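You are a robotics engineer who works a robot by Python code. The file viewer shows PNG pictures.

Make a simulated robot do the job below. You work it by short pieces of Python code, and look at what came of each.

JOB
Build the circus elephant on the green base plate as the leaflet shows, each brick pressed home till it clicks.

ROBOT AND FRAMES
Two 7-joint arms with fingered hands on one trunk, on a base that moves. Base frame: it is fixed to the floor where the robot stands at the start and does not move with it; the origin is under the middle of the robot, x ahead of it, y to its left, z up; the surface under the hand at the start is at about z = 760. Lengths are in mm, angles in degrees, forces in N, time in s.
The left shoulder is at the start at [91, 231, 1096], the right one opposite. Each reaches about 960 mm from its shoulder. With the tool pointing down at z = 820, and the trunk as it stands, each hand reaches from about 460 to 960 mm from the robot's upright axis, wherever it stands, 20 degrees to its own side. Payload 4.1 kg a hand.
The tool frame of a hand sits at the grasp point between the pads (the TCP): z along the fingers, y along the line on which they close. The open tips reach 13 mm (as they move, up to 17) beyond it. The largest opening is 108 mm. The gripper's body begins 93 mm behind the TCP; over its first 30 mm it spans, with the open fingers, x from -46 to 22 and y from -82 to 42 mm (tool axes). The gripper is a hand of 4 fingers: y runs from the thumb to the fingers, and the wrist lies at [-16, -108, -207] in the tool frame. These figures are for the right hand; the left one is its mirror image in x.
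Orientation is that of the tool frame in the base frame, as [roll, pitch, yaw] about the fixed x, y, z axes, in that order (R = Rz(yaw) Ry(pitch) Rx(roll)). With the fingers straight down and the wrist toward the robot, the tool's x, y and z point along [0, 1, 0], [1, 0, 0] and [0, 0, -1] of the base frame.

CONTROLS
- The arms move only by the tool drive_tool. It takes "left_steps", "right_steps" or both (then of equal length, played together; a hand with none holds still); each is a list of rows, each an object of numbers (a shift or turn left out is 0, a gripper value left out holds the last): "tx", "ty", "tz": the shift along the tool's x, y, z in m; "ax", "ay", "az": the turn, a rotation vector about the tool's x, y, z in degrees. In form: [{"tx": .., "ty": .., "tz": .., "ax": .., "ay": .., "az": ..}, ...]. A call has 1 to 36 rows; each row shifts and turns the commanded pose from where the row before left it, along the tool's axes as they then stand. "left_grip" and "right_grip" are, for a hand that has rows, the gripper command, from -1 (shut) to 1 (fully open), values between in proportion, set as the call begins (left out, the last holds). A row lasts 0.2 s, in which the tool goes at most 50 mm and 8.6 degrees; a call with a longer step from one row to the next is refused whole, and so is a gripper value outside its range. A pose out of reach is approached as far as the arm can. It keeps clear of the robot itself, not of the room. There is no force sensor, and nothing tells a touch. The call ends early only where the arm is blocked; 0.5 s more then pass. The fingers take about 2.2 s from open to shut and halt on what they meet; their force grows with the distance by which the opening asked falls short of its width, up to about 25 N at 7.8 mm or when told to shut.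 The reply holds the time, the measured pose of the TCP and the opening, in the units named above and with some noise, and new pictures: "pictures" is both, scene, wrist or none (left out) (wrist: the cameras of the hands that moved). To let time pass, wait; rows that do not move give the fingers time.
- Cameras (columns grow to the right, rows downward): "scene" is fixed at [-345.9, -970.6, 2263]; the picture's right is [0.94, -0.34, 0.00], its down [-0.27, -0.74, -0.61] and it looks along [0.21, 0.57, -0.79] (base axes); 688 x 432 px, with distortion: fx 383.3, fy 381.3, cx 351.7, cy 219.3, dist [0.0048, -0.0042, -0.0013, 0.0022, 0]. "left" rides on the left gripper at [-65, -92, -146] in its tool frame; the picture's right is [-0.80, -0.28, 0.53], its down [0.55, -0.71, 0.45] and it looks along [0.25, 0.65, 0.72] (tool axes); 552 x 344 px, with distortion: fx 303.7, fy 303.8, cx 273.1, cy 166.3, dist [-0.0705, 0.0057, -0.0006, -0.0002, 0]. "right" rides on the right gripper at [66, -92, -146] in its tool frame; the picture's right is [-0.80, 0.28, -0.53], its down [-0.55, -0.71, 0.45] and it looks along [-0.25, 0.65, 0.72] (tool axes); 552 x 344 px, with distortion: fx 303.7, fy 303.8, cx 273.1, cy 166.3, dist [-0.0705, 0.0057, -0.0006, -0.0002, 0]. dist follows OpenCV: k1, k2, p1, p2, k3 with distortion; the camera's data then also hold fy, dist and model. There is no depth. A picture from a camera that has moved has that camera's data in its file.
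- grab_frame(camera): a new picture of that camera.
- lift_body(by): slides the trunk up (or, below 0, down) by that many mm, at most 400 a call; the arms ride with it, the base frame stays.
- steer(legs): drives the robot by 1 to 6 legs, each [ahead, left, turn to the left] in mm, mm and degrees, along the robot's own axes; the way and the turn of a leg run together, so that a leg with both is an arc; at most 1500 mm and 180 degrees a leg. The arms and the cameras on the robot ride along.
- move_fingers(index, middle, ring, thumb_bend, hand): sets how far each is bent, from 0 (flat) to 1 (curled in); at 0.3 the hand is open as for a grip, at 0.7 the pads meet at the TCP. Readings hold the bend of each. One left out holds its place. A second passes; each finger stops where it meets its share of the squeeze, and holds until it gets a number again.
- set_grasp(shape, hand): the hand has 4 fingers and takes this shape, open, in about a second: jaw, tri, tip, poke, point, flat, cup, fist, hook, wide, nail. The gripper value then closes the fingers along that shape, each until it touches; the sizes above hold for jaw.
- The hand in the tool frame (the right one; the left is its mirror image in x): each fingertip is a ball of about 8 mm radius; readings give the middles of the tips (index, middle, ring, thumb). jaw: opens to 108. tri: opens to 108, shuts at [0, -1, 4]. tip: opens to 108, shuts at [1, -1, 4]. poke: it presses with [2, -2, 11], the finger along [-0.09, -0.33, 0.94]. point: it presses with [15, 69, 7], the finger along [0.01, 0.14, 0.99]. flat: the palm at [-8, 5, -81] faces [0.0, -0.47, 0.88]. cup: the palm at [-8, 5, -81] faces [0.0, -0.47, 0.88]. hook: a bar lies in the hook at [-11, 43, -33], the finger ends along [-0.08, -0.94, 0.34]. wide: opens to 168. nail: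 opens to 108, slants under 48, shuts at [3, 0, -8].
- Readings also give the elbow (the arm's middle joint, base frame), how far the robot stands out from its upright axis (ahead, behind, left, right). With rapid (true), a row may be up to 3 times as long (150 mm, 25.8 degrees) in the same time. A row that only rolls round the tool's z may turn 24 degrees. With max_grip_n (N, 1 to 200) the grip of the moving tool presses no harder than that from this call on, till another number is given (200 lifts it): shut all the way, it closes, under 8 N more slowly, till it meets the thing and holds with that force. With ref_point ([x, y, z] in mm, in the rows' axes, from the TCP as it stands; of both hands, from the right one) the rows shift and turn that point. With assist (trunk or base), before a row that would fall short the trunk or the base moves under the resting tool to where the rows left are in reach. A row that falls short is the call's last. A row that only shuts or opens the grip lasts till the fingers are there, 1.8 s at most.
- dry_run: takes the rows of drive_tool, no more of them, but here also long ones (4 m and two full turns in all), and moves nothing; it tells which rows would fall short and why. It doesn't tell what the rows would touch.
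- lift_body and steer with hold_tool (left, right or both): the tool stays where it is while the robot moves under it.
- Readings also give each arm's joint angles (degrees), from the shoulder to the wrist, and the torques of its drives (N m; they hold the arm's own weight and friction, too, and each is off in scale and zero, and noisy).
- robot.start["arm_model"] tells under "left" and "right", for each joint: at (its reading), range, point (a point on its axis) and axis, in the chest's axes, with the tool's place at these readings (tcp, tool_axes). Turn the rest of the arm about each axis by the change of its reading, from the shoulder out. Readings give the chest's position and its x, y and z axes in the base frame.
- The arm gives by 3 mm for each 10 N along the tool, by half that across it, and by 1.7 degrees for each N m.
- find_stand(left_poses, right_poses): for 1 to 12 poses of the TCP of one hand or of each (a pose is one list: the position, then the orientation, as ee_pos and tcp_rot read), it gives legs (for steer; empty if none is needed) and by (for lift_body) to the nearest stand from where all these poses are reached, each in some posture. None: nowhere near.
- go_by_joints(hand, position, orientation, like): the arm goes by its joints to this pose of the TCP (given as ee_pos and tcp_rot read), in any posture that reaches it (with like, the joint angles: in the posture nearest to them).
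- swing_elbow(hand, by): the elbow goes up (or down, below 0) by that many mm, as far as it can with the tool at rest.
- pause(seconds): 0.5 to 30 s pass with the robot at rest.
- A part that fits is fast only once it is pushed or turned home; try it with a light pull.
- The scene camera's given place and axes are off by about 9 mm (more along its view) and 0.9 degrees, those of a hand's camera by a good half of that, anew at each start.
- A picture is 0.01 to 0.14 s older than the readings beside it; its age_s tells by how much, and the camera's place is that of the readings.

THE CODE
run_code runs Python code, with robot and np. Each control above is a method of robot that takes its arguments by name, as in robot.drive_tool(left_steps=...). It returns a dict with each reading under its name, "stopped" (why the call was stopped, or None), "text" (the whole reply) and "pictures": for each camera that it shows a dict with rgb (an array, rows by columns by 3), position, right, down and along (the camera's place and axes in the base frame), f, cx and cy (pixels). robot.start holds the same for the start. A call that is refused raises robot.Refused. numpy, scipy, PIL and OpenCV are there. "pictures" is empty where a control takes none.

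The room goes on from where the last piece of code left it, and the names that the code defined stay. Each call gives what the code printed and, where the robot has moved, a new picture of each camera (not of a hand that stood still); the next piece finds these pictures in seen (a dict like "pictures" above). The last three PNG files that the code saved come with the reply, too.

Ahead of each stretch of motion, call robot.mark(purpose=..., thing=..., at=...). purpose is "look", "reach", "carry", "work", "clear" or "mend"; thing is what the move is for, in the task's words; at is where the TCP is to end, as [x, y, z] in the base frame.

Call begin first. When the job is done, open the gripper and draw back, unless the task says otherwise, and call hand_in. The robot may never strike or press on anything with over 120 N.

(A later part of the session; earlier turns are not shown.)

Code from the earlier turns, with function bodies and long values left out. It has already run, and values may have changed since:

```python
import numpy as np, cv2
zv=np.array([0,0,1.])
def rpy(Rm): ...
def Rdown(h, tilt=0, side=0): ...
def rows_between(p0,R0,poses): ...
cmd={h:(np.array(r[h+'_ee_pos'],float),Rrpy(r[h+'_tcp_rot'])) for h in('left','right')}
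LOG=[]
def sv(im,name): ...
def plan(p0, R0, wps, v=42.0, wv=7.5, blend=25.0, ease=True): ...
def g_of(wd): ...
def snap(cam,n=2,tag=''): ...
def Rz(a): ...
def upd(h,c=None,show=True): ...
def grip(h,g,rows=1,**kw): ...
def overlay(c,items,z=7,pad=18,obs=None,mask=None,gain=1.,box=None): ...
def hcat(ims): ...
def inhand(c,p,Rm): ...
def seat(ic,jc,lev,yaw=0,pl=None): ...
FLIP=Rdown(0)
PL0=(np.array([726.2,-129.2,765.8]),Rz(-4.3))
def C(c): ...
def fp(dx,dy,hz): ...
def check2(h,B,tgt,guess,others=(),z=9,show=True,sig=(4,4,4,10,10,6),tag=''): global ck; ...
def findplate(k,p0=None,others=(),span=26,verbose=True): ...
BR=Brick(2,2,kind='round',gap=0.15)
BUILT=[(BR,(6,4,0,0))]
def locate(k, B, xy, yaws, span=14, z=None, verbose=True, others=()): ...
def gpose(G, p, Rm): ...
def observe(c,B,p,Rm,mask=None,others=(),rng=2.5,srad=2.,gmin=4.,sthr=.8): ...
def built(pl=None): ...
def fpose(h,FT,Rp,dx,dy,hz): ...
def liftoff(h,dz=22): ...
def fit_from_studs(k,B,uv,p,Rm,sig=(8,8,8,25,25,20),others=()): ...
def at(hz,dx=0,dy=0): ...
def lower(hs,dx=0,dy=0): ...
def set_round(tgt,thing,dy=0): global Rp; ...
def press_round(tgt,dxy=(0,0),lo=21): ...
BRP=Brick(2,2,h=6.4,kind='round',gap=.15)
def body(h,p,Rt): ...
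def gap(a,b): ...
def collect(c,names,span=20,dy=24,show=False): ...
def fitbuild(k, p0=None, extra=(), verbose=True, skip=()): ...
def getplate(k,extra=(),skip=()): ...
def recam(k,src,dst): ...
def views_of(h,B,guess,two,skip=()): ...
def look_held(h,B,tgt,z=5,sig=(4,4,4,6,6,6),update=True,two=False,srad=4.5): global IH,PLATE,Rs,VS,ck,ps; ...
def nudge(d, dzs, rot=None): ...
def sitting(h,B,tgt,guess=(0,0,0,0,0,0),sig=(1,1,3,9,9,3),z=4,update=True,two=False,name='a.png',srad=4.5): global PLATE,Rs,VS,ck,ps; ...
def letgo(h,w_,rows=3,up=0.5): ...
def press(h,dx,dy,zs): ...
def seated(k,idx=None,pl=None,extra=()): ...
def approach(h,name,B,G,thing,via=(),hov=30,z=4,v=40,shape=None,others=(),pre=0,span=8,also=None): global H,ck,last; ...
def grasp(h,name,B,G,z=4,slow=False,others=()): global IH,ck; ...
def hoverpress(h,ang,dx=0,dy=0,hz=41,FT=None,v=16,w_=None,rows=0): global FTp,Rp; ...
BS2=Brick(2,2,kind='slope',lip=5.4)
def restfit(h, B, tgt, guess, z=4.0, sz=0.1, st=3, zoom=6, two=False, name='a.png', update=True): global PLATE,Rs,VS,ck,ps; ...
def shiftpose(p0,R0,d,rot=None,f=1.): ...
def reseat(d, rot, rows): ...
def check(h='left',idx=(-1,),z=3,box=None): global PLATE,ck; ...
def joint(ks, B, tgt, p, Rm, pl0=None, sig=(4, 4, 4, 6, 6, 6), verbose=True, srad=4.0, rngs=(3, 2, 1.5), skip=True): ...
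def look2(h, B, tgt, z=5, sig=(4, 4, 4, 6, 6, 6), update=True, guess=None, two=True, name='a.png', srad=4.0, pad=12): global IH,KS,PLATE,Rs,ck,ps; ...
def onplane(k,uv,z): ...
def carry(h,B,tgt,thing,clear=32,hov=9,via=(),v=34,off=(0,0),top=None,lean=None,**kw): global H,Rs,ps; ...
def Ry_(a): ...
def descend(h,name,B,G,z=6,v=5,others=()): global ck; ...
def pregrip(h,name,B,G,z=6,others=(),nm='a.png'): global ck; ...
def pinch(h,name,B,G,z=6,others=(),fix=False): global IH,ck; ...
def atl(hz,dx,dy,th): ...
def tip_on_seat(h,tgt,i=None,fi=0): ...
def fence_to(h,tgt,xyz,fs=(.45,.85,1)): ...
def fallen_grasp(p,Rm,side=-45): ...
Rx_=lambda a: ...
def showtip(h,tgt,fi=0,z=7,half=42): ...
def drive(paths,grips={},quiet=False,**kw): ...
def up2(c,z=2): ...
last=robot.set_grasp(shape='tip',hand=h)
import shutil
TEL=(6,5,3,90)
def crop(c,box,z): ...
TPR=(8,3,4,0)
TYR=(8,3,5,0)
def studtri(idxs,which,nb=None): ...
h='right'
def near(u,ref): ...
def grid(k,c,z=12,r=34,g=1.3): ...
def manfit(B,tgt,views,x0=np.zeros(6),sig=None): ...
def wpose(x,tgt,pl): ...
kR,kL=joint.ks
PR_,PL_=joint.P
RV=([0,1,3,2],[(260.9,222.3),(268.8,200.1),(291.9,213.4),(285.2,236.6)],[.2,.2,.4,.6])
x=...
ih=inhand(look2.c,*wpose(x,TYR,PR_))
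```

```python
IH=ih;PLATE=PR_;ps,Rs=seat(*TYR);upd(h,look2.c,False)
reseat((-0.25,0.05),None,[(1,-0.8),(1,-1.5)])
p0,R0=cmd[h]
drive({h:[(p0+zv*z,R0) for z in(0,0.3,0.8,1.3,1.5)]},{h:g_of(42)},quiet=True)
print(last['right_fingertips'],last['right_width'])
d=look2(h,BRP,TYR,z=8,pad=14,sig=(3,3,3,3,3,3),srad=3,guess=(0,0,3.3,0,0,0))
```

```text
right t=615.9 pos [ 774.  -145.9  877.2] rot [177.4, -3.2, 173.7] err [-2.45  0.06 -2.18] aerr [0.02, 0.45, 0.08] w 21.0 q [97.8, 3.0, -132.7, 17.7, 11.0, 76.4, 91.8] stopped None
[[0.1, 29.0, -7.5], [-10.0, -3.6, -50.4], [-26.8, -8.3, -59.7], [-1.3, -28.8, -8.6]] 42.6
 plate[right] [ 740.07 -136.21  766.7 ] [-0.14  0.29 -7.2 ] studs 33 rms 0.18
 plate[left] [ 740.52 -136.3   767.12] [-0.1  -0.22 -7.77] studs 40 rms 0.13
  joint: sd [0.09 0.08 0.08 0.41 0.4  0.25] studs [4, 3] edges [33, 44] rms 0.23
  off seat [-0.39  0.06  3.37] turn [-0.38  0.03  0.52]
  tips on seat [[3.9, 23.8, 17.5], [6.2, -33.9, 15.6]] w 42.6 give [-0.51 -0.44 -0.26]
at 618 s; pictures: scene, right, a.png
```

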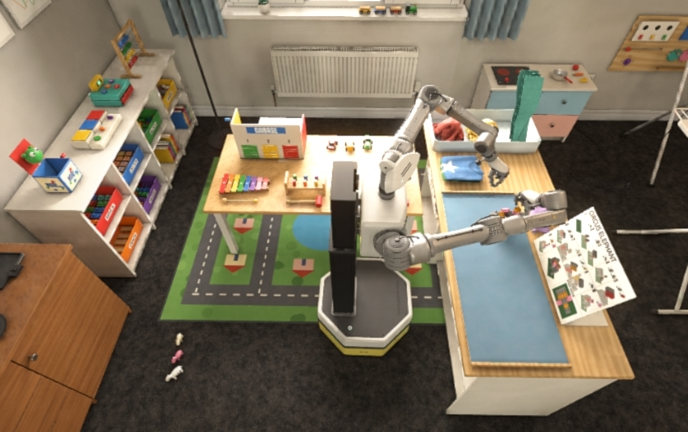

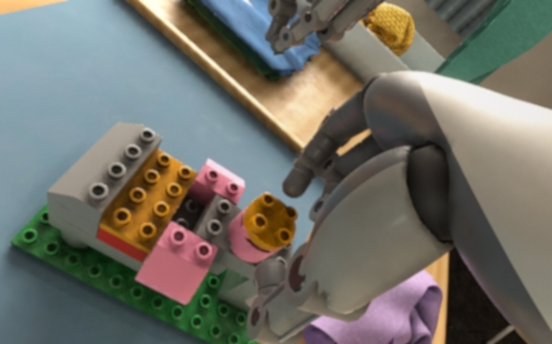

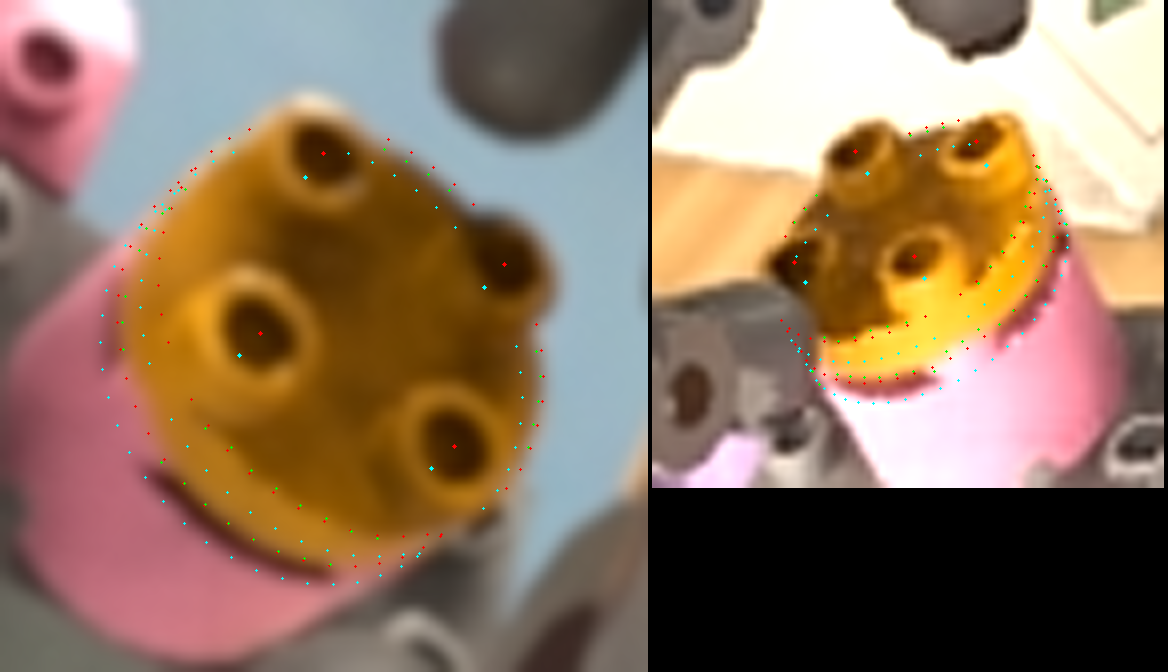

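```python
robot.mark(purpose='work',thing='yellow round plate (hat top): press home',at=(ps+zv*21.5).tolist())
FTp=np.array([1.0,-1.0,3.6]);Rp=Rs@Ry_(-2.5)@Rz(90)@FLIP
p0,R0=cmd[h];hv=fpose(h,FTp,Rp,0,0,28)
pa=[(p0+zv*3,R0),(p0+zv*9,R0)]+plan(p0+zv*9,R0,[hv],v=7,wv=3,ease=False)
t=robot.dry_run(right_steps=rows_between(p0,R0,pa+[fpose(h,FTp,Rp,0,0,z) for z in(20,12,4)]))['text'];print(t)
if 'every row' in t:
    drive({h:pa})
    last=robot.set_grasp(shape='tip',hand=h)
    r=grip(h,g_of(0),rows=1,max_grip_n=12)
    if last['right_width']>3: r=drive({h:[cmd[h]]*3},quiet=True)
    d=look2(h,BRP,TYR,z=8,pad=14,sig=(3,3,3,3,3,3),srad=3,guess=(-0.3,0,3.3,0,0,0))
    print(last['right_fingertips'],last['right_joint angles'])
```

```text
every row is in reach
right fingertips at the last pose, as now bent (base frame): [[777.0, -111.0, 885.0], [781.0, -145.0, 929.0], [797.0, -150.0, 938.0], [771.0, -169.0, 886.0]]
right t=619.9 pos [ 773.2 -139.6  900.8] rot [-179.7, 2.3, 172.9] err [-0.9   0.21 -3.16] aerr [-0.01, 0.28, 0.21] w 42.6 q [102.0, 10.7, -116.2, 34.4, -9.5, 63.8, 96.6] stopped None
 grip right 625.3 w 0.1 [[1.5, 2.5, 4.2], [-10.0, -3.6, -50.4], [-26.8, -8.3, -59.7], [1.5, -9.8, 5.0]] None
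 plate[right] [ 740.86 -134.9   766.44] [-0.18  0.25 -7.12] studs 30 rms 0.20
 plate[left] [ 740.5  -136.28  767.12] [-0.09 -0.22 -7.77] studs 41 rms 0.13
  joint: sd [0.13 0.12 0.16 0.64 0.96 0.55] studs [2, 1] edges [37, 45] rms 0.12
  off seat [ 0.57 -0.28  3.63] turn [-0.6  -3.29 -1.28]
  tips on seat [[-0.5, 3.2, 27.2], [-0.5, -9.1, 26.4]] w 0.1 give [ 0.61  1.13 -0.42]
[[1.5, 2.5, 4.2], [-10.0, -3.6, -50.4], [-26.8, -8.3, -59.7], [1.5, -9.8, 5.0]] [102.0, 10.7, -116.2, 34.4, -9.4, 63.9, 96.6]
at 625 s; pictures: scene, right, a.png
```

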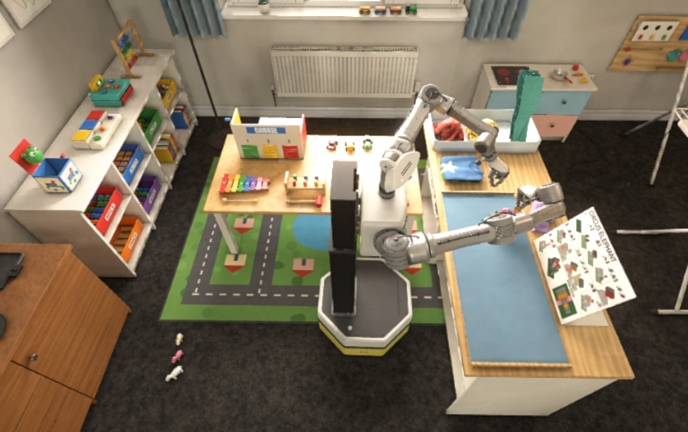

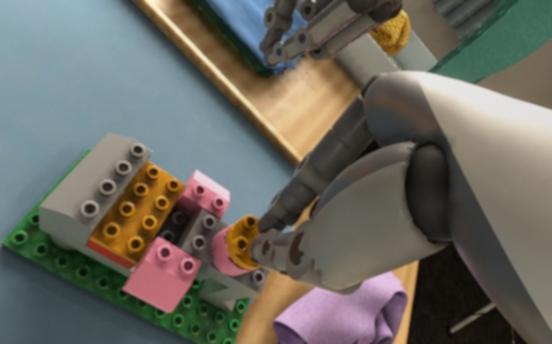

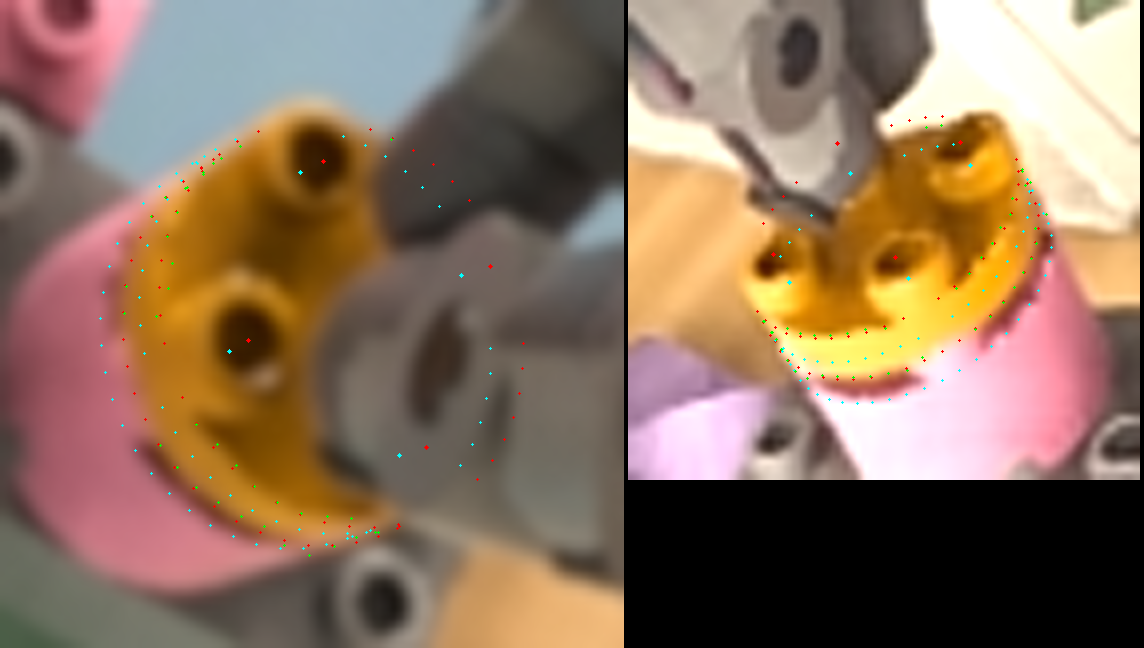

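```python
press(h,0.4,2.5,[26.5,24.5,22,19,15.5,12,8.5,6,6])
d=look2(h,BRP,TYR,z=8,pad=14,sig=(1,1,3,3,3,2),srad=3,guess=(0,0,0.3,0,0,0),update=False)
print(last['right_fingertips'])
```

```text
right t=627.6 pos [ 774.6 -134.7  888.8] rot [-179.6, 2.4, 172.8] err [-0.19  2.47  6.67] aerr [-0.28, 0.1, 0.29] w 0.1 q [100.8, 9.5, -116.3, 33.2, -9.5, 63.3, 96.1] stopped None
 plate[right] [ 740.27 -135.94  766.7 ] [-0.09  0.38 -7.13] studs 28 rms 0.20
 plate[left] [ 741.36 -136.79  766.84] [-0.22 -0.12 -7.72] studs 40 rms 0.14
  joint: sd [0.19 0.16 0.2  0.83 1.23 1.48] studs [0, 1] edges [27, 36] rms 0.11
  off seat [1.13 0.46 0.31] turn [ 1.36 -2.4  -0.82]
  tips on seat [[-1.1, 11.0, 14.9], [0.3, -0.1, 17.1]] w 0.1 give [-0.15  1.27 10.18]
[[2.4, 5.0, 4.6], [-9.2, -4.4, -56.6], [-27.5, -7.6, -64.9], [0.9, -6.1, 2.5]]
at 628 s; pictures: scene, right, a.png
```

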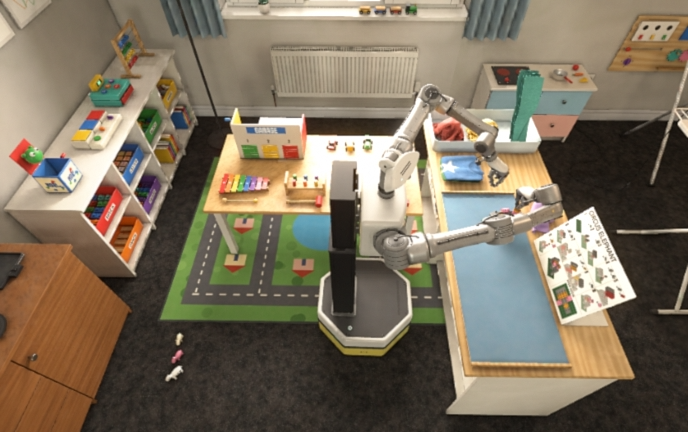

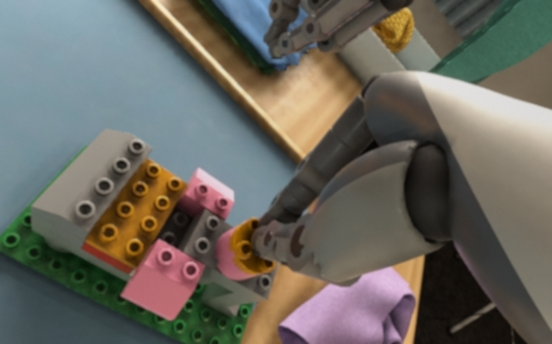

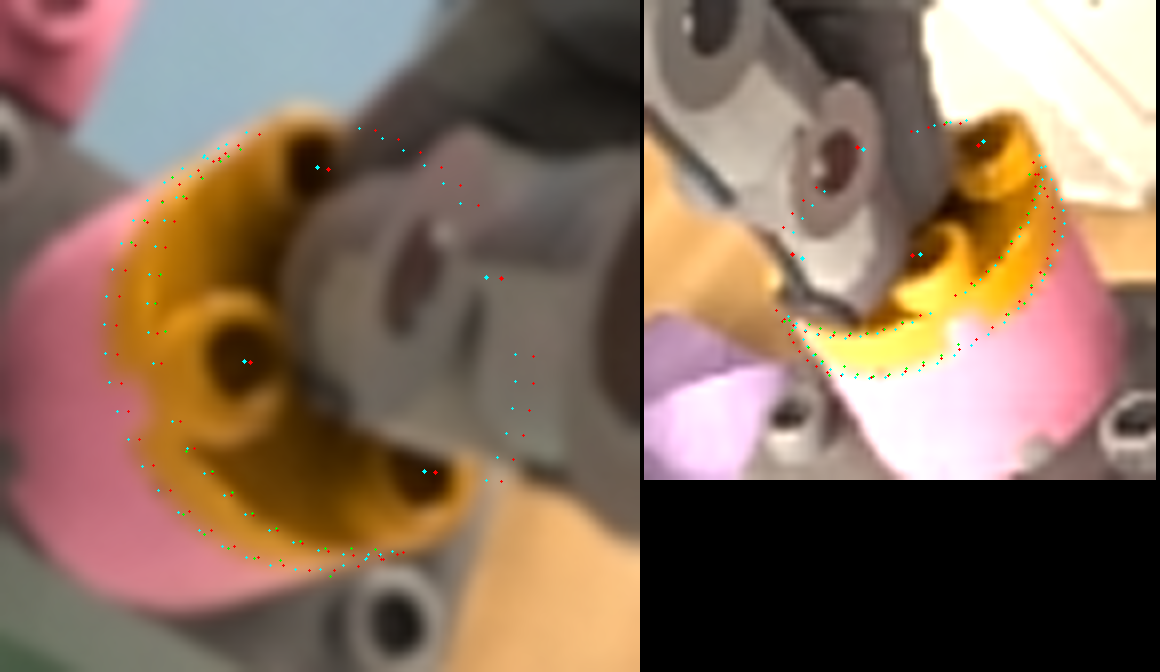

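```python
drive({h:[fpose(h,FTp,Rp,0.4,y,z) for y,z in[(1,4.5),(-0.5,4),(-0.5,4),(0,8),(1,12),(1,16),(1,22),(1,32)]]})
BUILT.append((BRP,TYR))
check('right',idx=(-1,-2),z=3);shutil.copy('a.png','b.png')
check('left',idx=(-1,-2),z=4)
n_=len(LOG);studtri([n_-2,n_-1],[-1,-3,-4])
```

```text
right t=629.7 pos [ 773.5 -138.3  905. ] rot [-179.6, 2.1, 172.8] err [-1.22  0.29 -3.14] aerr [-0.24, 0.4, 0.29] w 0.1 q [102.1, 10.5, -115.7, 34.0, -9.8, 64.2, 97.1] stopped None
 plate[right] [ 740.08 -136.32  766.03] [-0.16  0.4  -7.22] studs 33 rms 0.21
   brick (8, 3, 4, 0) dz 0.22 +- 0.32 tilt [-0.08  1.21] studs 0 edges 43
   brick (8, 3, 5, 0) dz -0.11 +- 0.25 tilt [-0.04 -0.08] studs 3 edges 31
  plate from start [13.88 -7.12  0.23] 15.6
 plate[left] [ 741.3  -136.81  767.89] [-0.17 -0.08 -7.87] studs 44 rms 0.16
   brick (8, 3, 4, 0) dz 0.92 +- 0.22 tilt [-0.97 -0.5 ] studs 0 edges 50
   brick (8, 3, 5, 0) dz -0.02 +- 0.09 tilt [1.46 0.14] studs 4 edges 45
  plate from start [15.1  -7.61  2.09] 16.9
views [('right', 391), ('left', 392)]
(8, 3, 5, 0) mean dz 0.05 [([0.0, 0.04, -0.21], 2, np.float64(0.13)), ([-0.03, -0.15, 0.06], 2, np.float64(0.13)), ([-0.25, -0.22, 0.29], 2, np.float64(0.14))]
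(6, 1, 3, -90) mean dz -0.06 [([0.11, 0.08, -0.14], 2, np.float64(0.15)), ([0.09, -0.04, 0.02], 2, np.float64(0.15))]
(6, 5, 3, 90) mean dz 0.15 [([-0.13, 0.46, 0.2], 2, np.float64(0.15)), ([-0.01, 0.43, 0.1], 2, np.float64(0.14))]
at 630 s; pictures: scene, right, b.png, a.png
```

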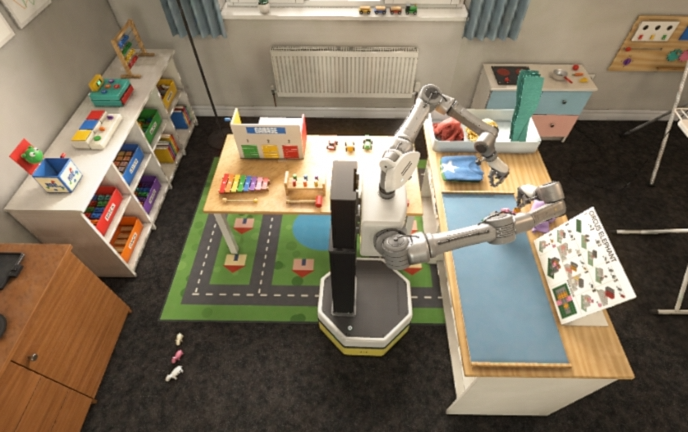

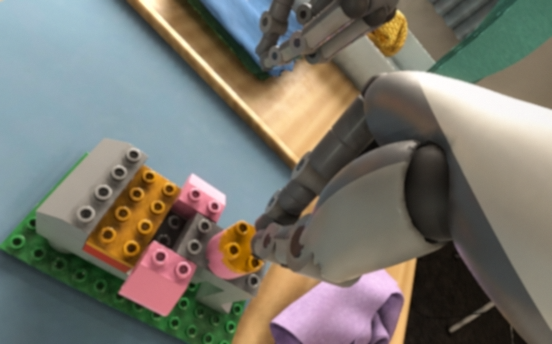

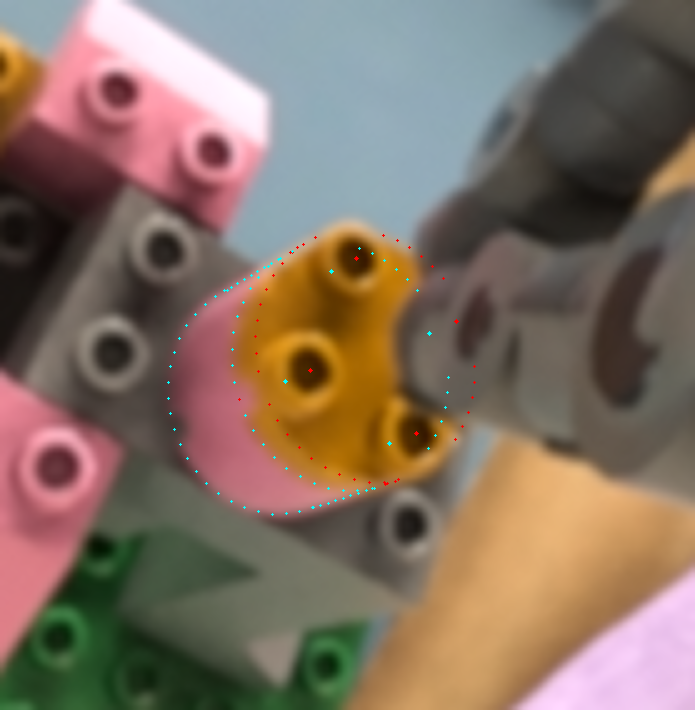

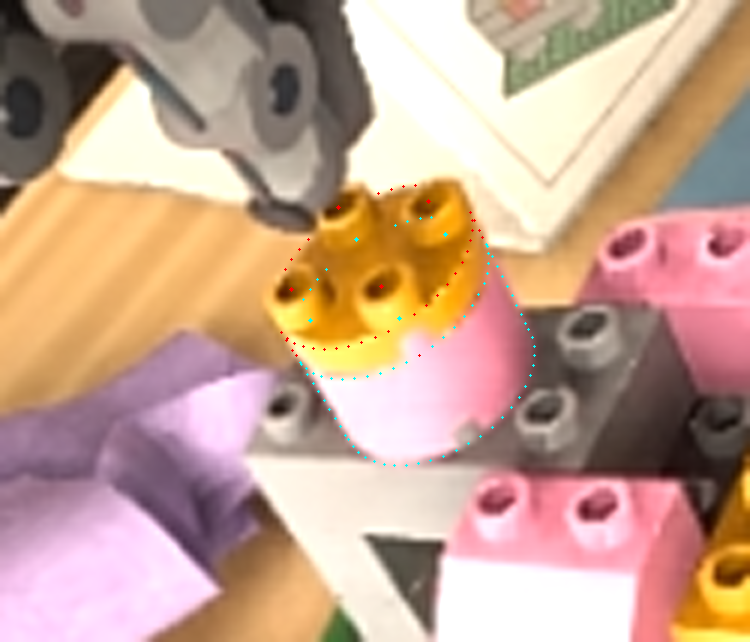

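```python
upd('right',LOG[391],False);PLATE=fitbuild(C(LOG[391]));ps,Rs=seat(*TEL)
FTp=np.array([1.7,-1.0,3.7]);Rp=Rs@Rz(-58)@FLIP
robot.mark(purpose='work',thing='pink 2x2 slope (left ear): press home',at=(ps+Rs@np.array([-10,0,35])).tolist())
p0,R0=cmd[h]
pa=plan(p0,R0,[fpose(h,FTp,Rp,-9,0,64),fpose(h,FTp,Rp,-9.5,0,37)],v=12,wv=7.5,blend=6)
t=robot.dry_run(right_steps=rows_between(p0,R0,pa))['text'];print(len(pa),t)
if 'every row' in t:
    drive({h:pa})
    d=look2(h,BS2,TEL,z=6,pad=22,sig=(1,1,2,2,2,1),guess=(0,0,0,0,0,0))
    print(last['right_fingertips'],last['right_elbow'])
```

```text
plate[right] [ 740.09 -136.32  766.04] [-0.16  0.39 -7.23] studs 33 rms 0.21
11 every row is in reach
right fingertips at the last pose, as now bent (base frame): [[749.0, -112.0, 867.0], [746.0, -126.0, 930.0], [751.0, -143.0, 938.0], [737.0, -118.0, 868.0]]
right t=632.7 pos [ 745.6 -115.2  872.2] rot [-179.4, -0.1, 114.7] err [ 0.05  0.6  -2.37] aerr [-0.1, 0.48, 0.25] w 0.1 q [123.5, 12.2, -138.6, 75.3, -8.9, 12.2, 163.5] stopped None
 plate[right] [ 741.74 -136.12  766.95] [-0.11  0.25 -7.27] studs 19 rms 0.15
 plate[left] [ 741.36 -136.89  767.76] [-0.15 -0.05 -7.85] studs 36 rms 0.13
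  joint: sd [0.14 0.1  0.19 0.45 0.41 0.31] studs [1, 1] edges [69, 77] rms 0.29
  off seat [ 0.08 -0.06  0.01] turn [-0.39  0.57  0.18]
  tips on seat [[-7.4, -2.4, 36.8], [-13.9, 5.2, 38.5]] w 0.1 give [ 0.54 -0.11  1.15]
[[2.1, 3.0, 4.0], [-8.6, -2.4, -62.6], [-26.9, -5.1, -70.1], [0.7, -6.9, 2.4]] [417.0, -308.5, 1267.7]
at 633 s; pictures: scene, right, a.png
```

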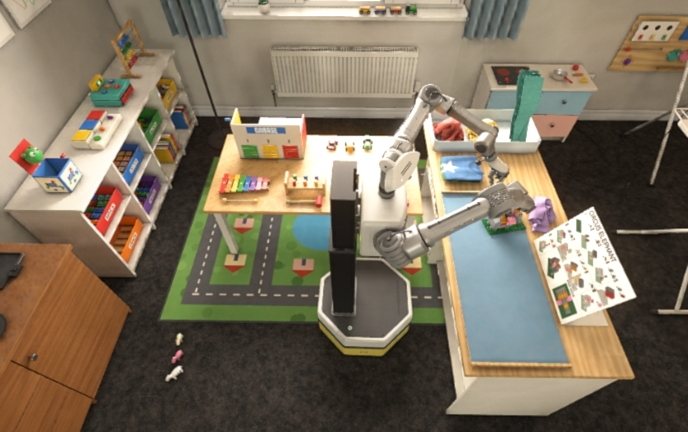

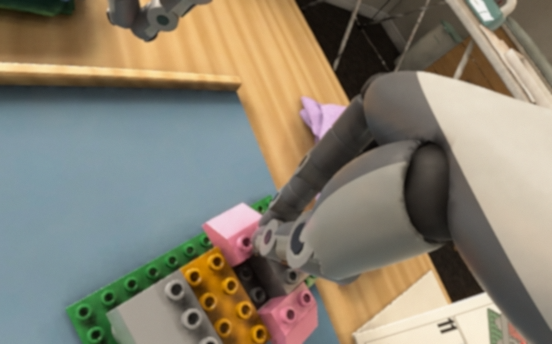

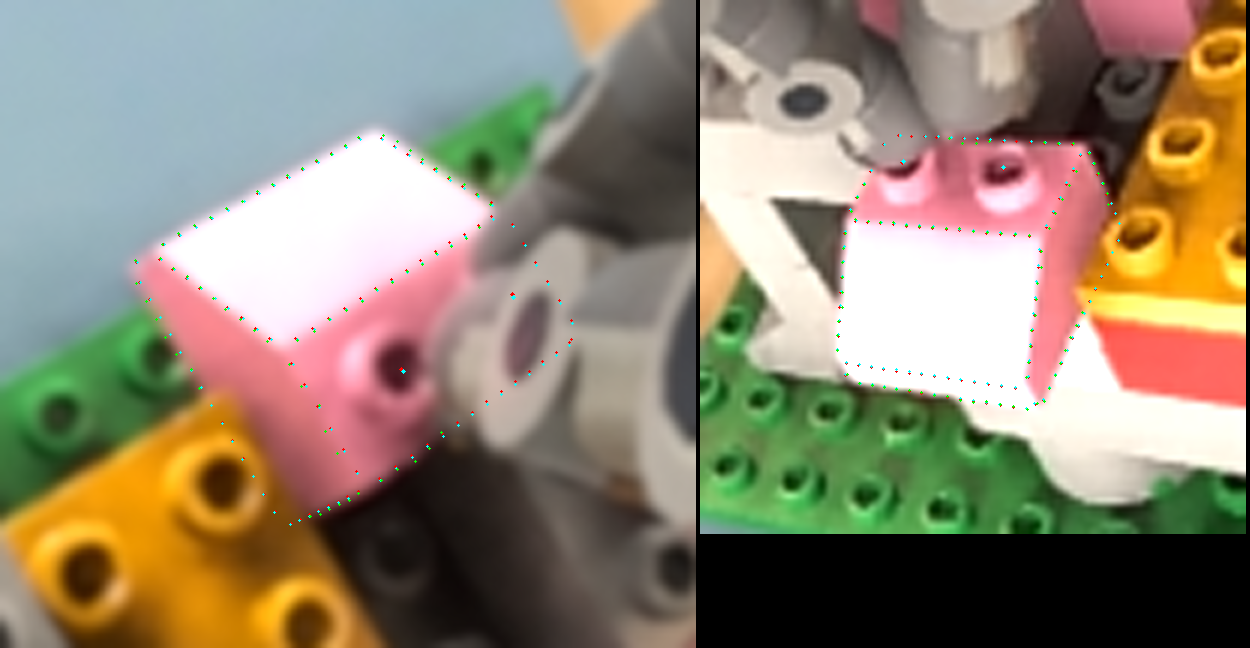

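```python
drive({h:[fpose(h,FTp,Rp,x,-1.2,z) for x,z in[(-9,35),(-9,32.5),(-9,29.5),(-9.3,26),(-9.8,22.5),(-10.5,21),(-10.5,21),(-10,25),(-9.5,29),(-9,33),(-9,40),(-9,54),(-9,68)]]})
check('right',idx=(-1,-3,-4),z=2);shutil.copy('a.png','b.png')
check('left',idx=(-1,-3,-4),z=3)
n_=len(LOG);studtri([n_-2,n_-1],[-1,-3,-4,-5,-6,-7])
```

```text
right t=635.8 pos [ 745.5 -115.9  903.1] rot [-179.4, -0.2, 114.4] err [-2.23 -0.75 -2.34] aerr [-0.12, 0.57, 0.11] w 0.1 q [126.4, 13.2, -138.7, 75.5, -7.2, 14.7, 163.4] stopped None
 plate[right] [ 741.86 -135.27  767.36] [-0.07  0.26 -7.31] studs 25 rms 0.13
   brick (6, 5, 3, 90) dz 0.42 +- 0.20 tilt [-1.01 -0.38] studs 2 edges 84
   brick (6, 1, 3, -90) dz 0.68 +- 0.18 tilt [ 1.18 -0.74] studs 2 edges 67
  plate from start [15.66 -6.07  1.56] 16.8
 plate[left] [ 741.41 -136.81  767.78] [-0.15 -0.07 -7.84] studs 39 rms 0.12
   brick (6, 5, 3, 90) dz 0.01 +- 0.10 tilt [-0.32 -0.35] studs 2 edges 80
   brick (6, 1, 3, -90) dz 0.71 +- 0.08 tilt [ 0.61 -2.24] studs 2 edges 68
   brick (8, 3, 5, 0) dz 0.20 +- 0.18 tilt [ 2.97 -2.21] studs 0 edges 31
  plate from start [15.21 -7.61  1.98] 17.0
views [('right', 395), ('left', 396)]
(6, 1, 3, -90) mean dz -0.09 [([0.21, -0.11, -0.24], 2, np.float64(0.26)), ([0.01, 0.02, 0.06], 2, np.float64(0.24))]
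(6, 5, 3, 90) mean dz -0.01 [([-0.05, 0.05, 0.19], 2, np.float64(0.24)), ([0.05, -0.05, -0.21], 2, np.float64(0.23))]
(8, 3, 3, 0) mean dz -0.05 [([-0.11, -0.05, 0.11], 2, np.float64(0.24)), ([0.02, -0.34, -0.2], 2, np.float64(0.25))]
(4, 3, 3, -90) mean dz 0.05 [([-0.04, -0.05, -0.03], 2, np.float64(0.24)), ([0.01, 0.03, 0.17], 2, np.float64(0.26)), ([-0.11, 0.02, 0.09], 2, np.float64(0.26)), ([-0.03, 0.06, 0.13], 2, np.float64(0.25)), ([-0.12, 0.04, -0.05], 2, np.float64(0.26)), ([0.04, 0.03, -0.1], 2, np.float64(0.25)), ([-0.01, 0.11, 0.14], 2, np.float64(0.26))]
(2, 3, 3, 180) mean dz 0.03 [([0.07, 0.04, 0.03], 2, np.float64(0.21)), ([0.04, 0.1, 0.02], 2, np.float64(0.22))]
at 636 s; pictures: scene, right, b.png, a.png
```

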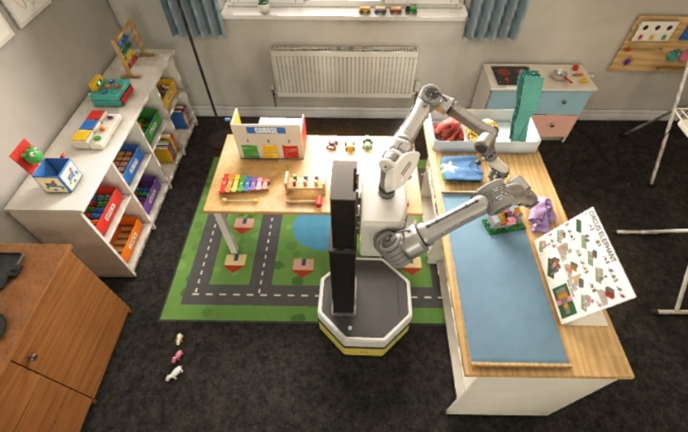

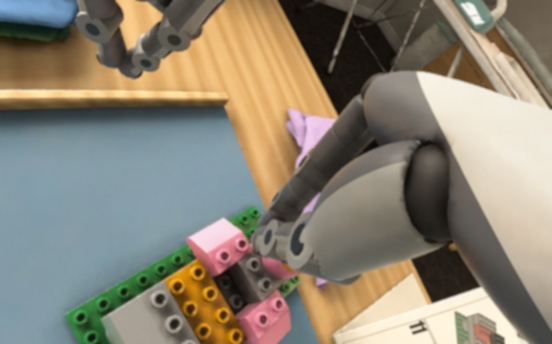

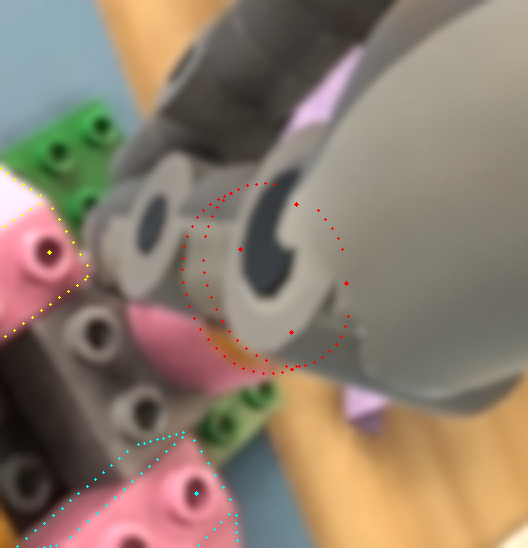

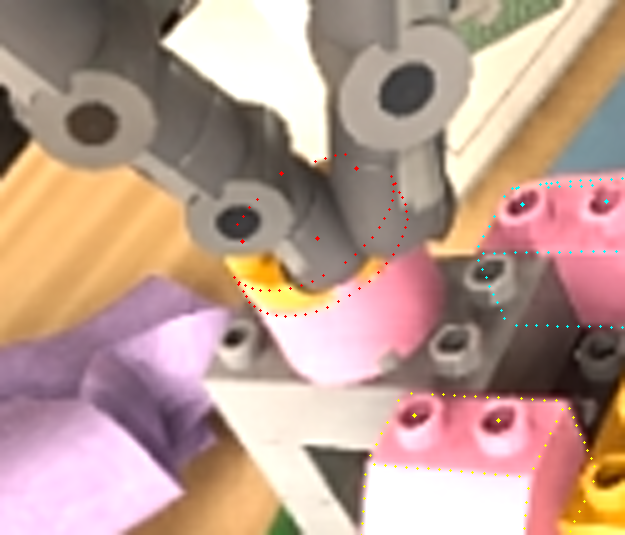

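```python
p0,R0=cmd['right'];PARKR=(np.array([610,-340,950.]),Rdown(35))
robot.mark(purpose='clear',thing='circus elephant',at=PARKR[0].tolist())
pa=plan(p0,R0,[(p0+[-12,-8,28],R0),PARKR],v=36,blend=18)
t=robot.dry_run(right_steps=rows_between(p0,R0,pa))['text'];print(len(pa),t)
if 'every row' in t:
    drive({'right':pa},{'right':1.0},max_grip_n=200)
    print(last['right_elbow'],last['right_width'])
    cl=snap('left',6,tag='final');cr=snap('right',6,tag='final');k=C(cl);PLATE=getplate(k);seated(k,None,PLATE)
    print('plate from start',PLATE[0]-PL0[0],rpy(PLATE[1])[2]-rpy(PL0[1])[2])
    n_=len(LOG);studtri([n_-2,n_-1],[-1,-3,-4,-5,-6,-7])
    sv(crop(cl,[285,10,525,195],6),'a.png');sv(crop(cr,[0,0,330,230],4),'b.png')
```

```text
9 every row is in reach
right fingertips at the last pose, as now bent (base frame): [[613.0, -337.0, 944.0], [614.0, -350.0, 1011.0], [623.0, -365.0, 1019.0], [605.0, -343.0, 945.0]]
right t=638.1 pos [ 611.3 -340.1  948.1] rot [-179.8, -0.1, 125.2] err [ 1.3 -0.1 -1.9] aerr [-0.03, 0.22, 0.2] w 105.6 q [124.8, 54.4, -135.4, 102.4, -24.1, 18.6, 141.5] stopped None
[269.7, -535.7, 1320.4] 105.6
 plate[left] [ 742.08 -137.93  766.23] [-0.05 -0.1  -7.79] studs 44 rms 0.13
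   brick (6, 4, 0, 0) dz 0.87 +- 0.27 tilt [-1.06  0.73] studs 0 edges 24
   brick (2, 4, 0, 0) dz 0.93 +- 0.25 tilt [-1.78 -0.78] studs 0 edges 41
   brick (2, 2, 0, 0) dz 0.51 +- 0.47 tilt [-0.46 -0.99] studs 0 edges 22
   brick (4, 4, 1, 180) dz 0.54 +- 0.15 tilt [-0.4  -0.27] studs 0 edges 101
   brick (4, 2, 1, 0) dz -0.01 +- 0.65 tilt [-0.42 -1.8 ] studs 0 edges 31
   brick (10, 3, 0, 0) dz 0.80 +- 0.26 tilt [ 0.3  -0.48] studs 0 edges 33
   brick (9.5, 3, 1, -90) dz -2.31 +- 0.77 tilt [0.95 0.98] studs 0 edges 19
   brick (4, 3, 2, 90) dz 0.93 +- 0.31 tilt [-0.25  0.35] studs 0 edges 44
   brick (2, 3, 2, -90) dz -0.81 +- 0.97 tilt [-1.09  3.35] studs 0 edges 35
   brick (9.5, 3, 2, 90) dz -2.43 +- 0.46 tilt [ 0.5  -0.99] studs 0 edges 26
   brick (2, 3, 3, 180) dz 0.11 +- 0.07 tilt [-0.01 -0.77] studs 4 edges 128
   brick (4, 3, 3, -90) dz 0.03 +- 0.06 tilt [-0.18  0.33] studs 8 edges 57
   brick (8, 3, 3, 0) dz 0.18 +- 0.11 tilt [ 0.15 -0.48] studs 3 edges 89
   brick (6, 5, 3, 90) dz -0.08 +- 0.10 tilt [-0.21 -0.33] studs 2 edges 79
   brick (6, 1, 3, -90) dz 0.70 +- 0.08 tilt [ 0.36 -2.52] studs 2 edges 66
   brick (8, 3, 4, 0) dz 0.82 +- 0.22 tilt [-0.78 -0.33] studs 0 edges 50
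   brick (8, 3, 5, 0) dz 0.04 +- 0.07 tilt [0.91 0.15] studs 4 edges 44
plate from start [15.88 -8.73  0.43] -3.485999185523281
views [('left', 397), ('right', 398)]
(8, 3, 5, 0) mean dz -0.17 [([0.2, -0.19, -0.11], 2, np.float64(0.14)), ([0.3, -0.39, -0.24], 2, np.float64(0.15))]
(6, 1, 3, -90) mean dz 0.07 [([0.13, 0.26, 0.07], 2, np.float64(0.15))]
(6, 5, 3, 90) mean dz -0.28 [([0.06, -0.08, -0.28], 2, np.float64(0.16))]
(4, 3, 3, -90) mean dz 0.29 [([-0.01, 0.19, 0.31], 2, np.float64(0.15)), ([-0.34, 0.29, 0.36], 2, np.float64(0.15)), ([-0.01, 0.06, 0.01], 2, np.float64(0.16)), ([-0.38, 0.52, 0.49], 2, np.float64(0.15))]
(2, 3, 3, 180) mean dz 0.03 [([0.08, 0.08, 0.04], 2, np.float64(0.14)), ([0.07, 0.19, 0.06], 2, np.float64(0.15)), ([-0.03, 0.14, 0.05], 2, np.float64(0.14)), ([0.05, 0.06, -0.03], 2, np.float64(0.14))]
at 638 s; pictures: scene, right, a.png, b.png
```

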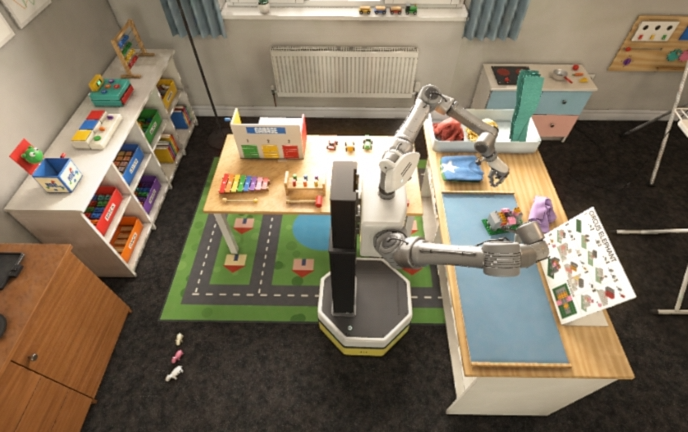

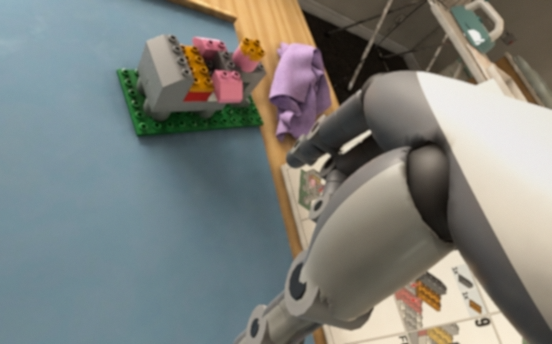

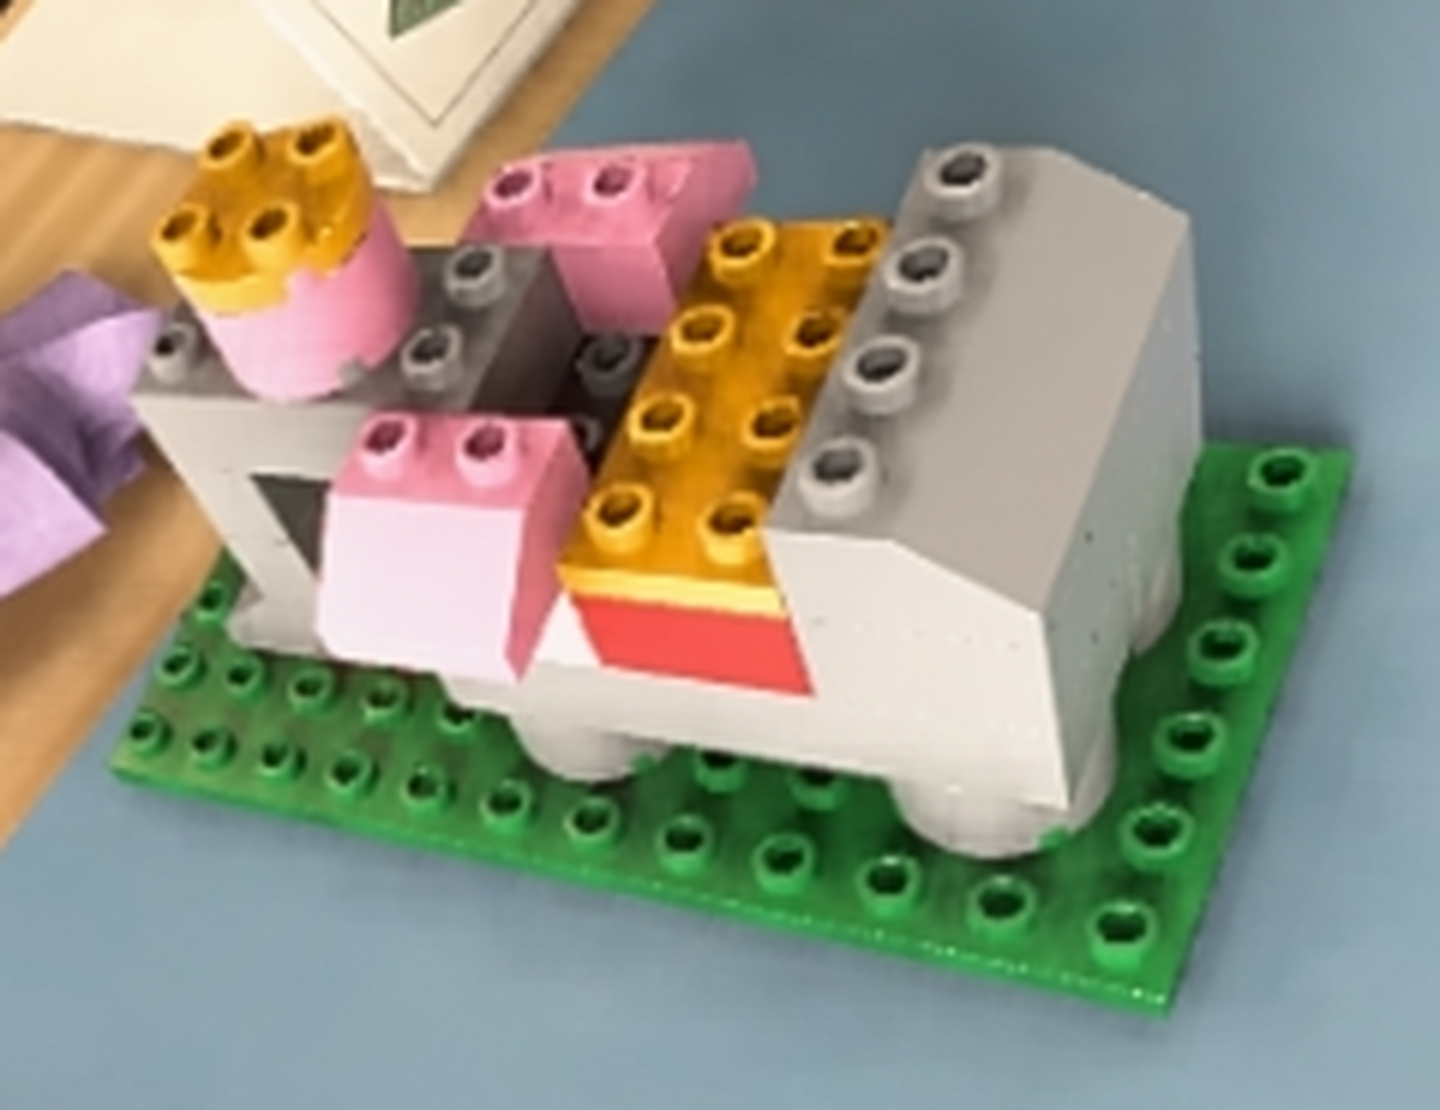

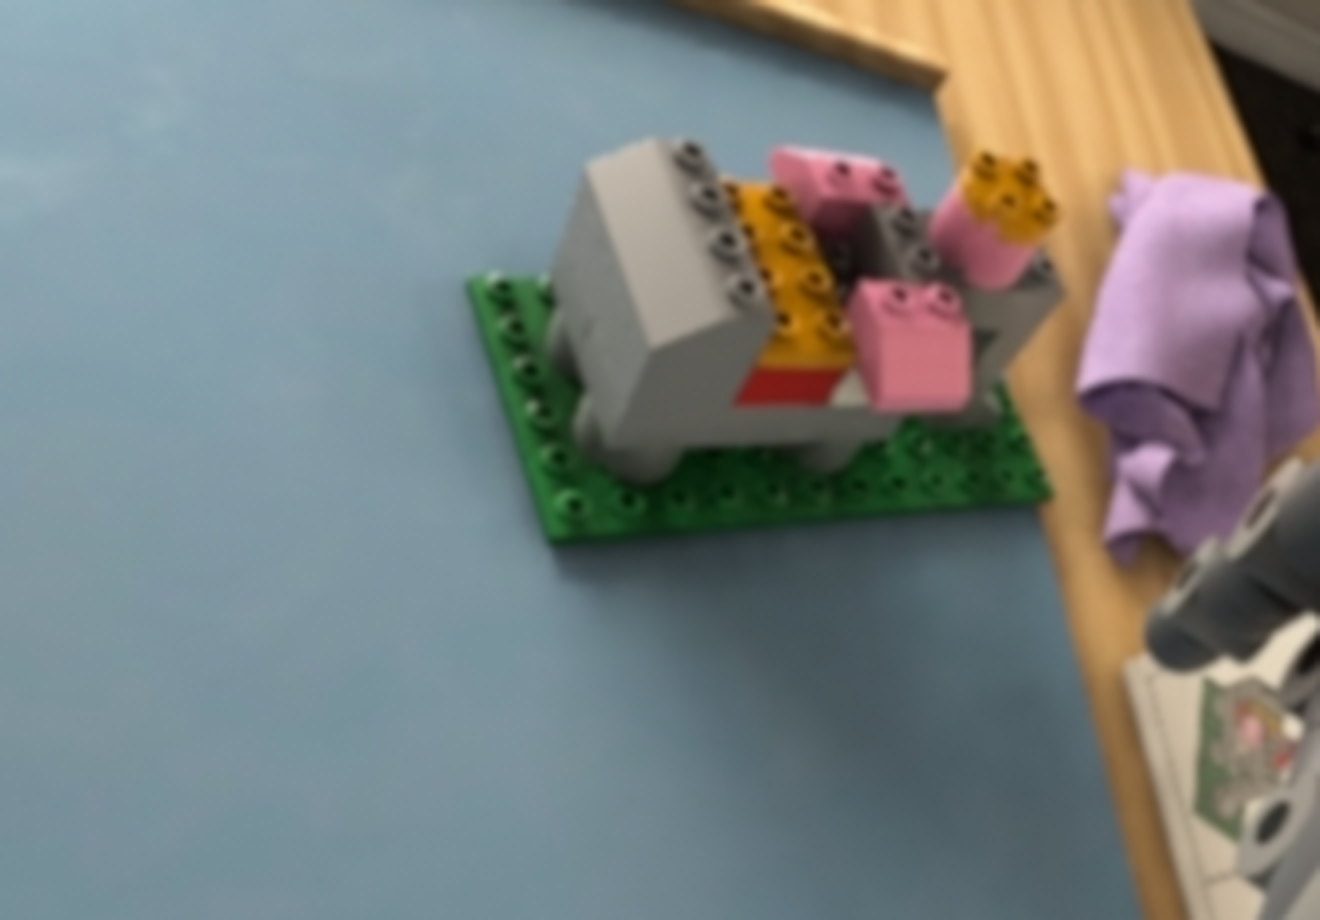

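```python
p0,R0=cmd['left'];PARKL=(np.array([690,75,960.]),Rdown(-35))
robot.mark(purpose='clear',thing='circus elephant',at=PARKL[0].tolist())
pa=plan(p0,R0,[PARKL],v=22)
t=robot.dry_run(left_steps=rows_between(p0,R0,pa))['text'];print(len(pa),t.split('\n')[0])
if 'every row' in t: drive({'left':pa},{'left':1.0},max_grip_n=200)
print(last['left_width'],last['right_width'])
cs=snap('scene',4,tag='end');s0=robot.start['pictures']['scene']
sv(hcat([crop(s0,[400,60,660,390],3),crop(cs,[400,60,660,390],3)]),'a.png')
sv(np.vstack([crop(s0,[0,0,688,432],1),crop(cs,[0,0,688,432],1)]),'b.png')
```

```text
6 every row is in reach
left t=639.7 pos [691.2  75.9 955.4] rot [179.6, -0.1, 55.0] err [ 1.2  0.9 -4.6] aerr [-0.15, -0.39, -0.0] w 103.7 q [99.0, 99.2, -97.1, 114.7, -87.9, 46.2, -155.9] stopped None
103.7 105.6
at 640 s; pictures: scene, left, a.png, b.png
```

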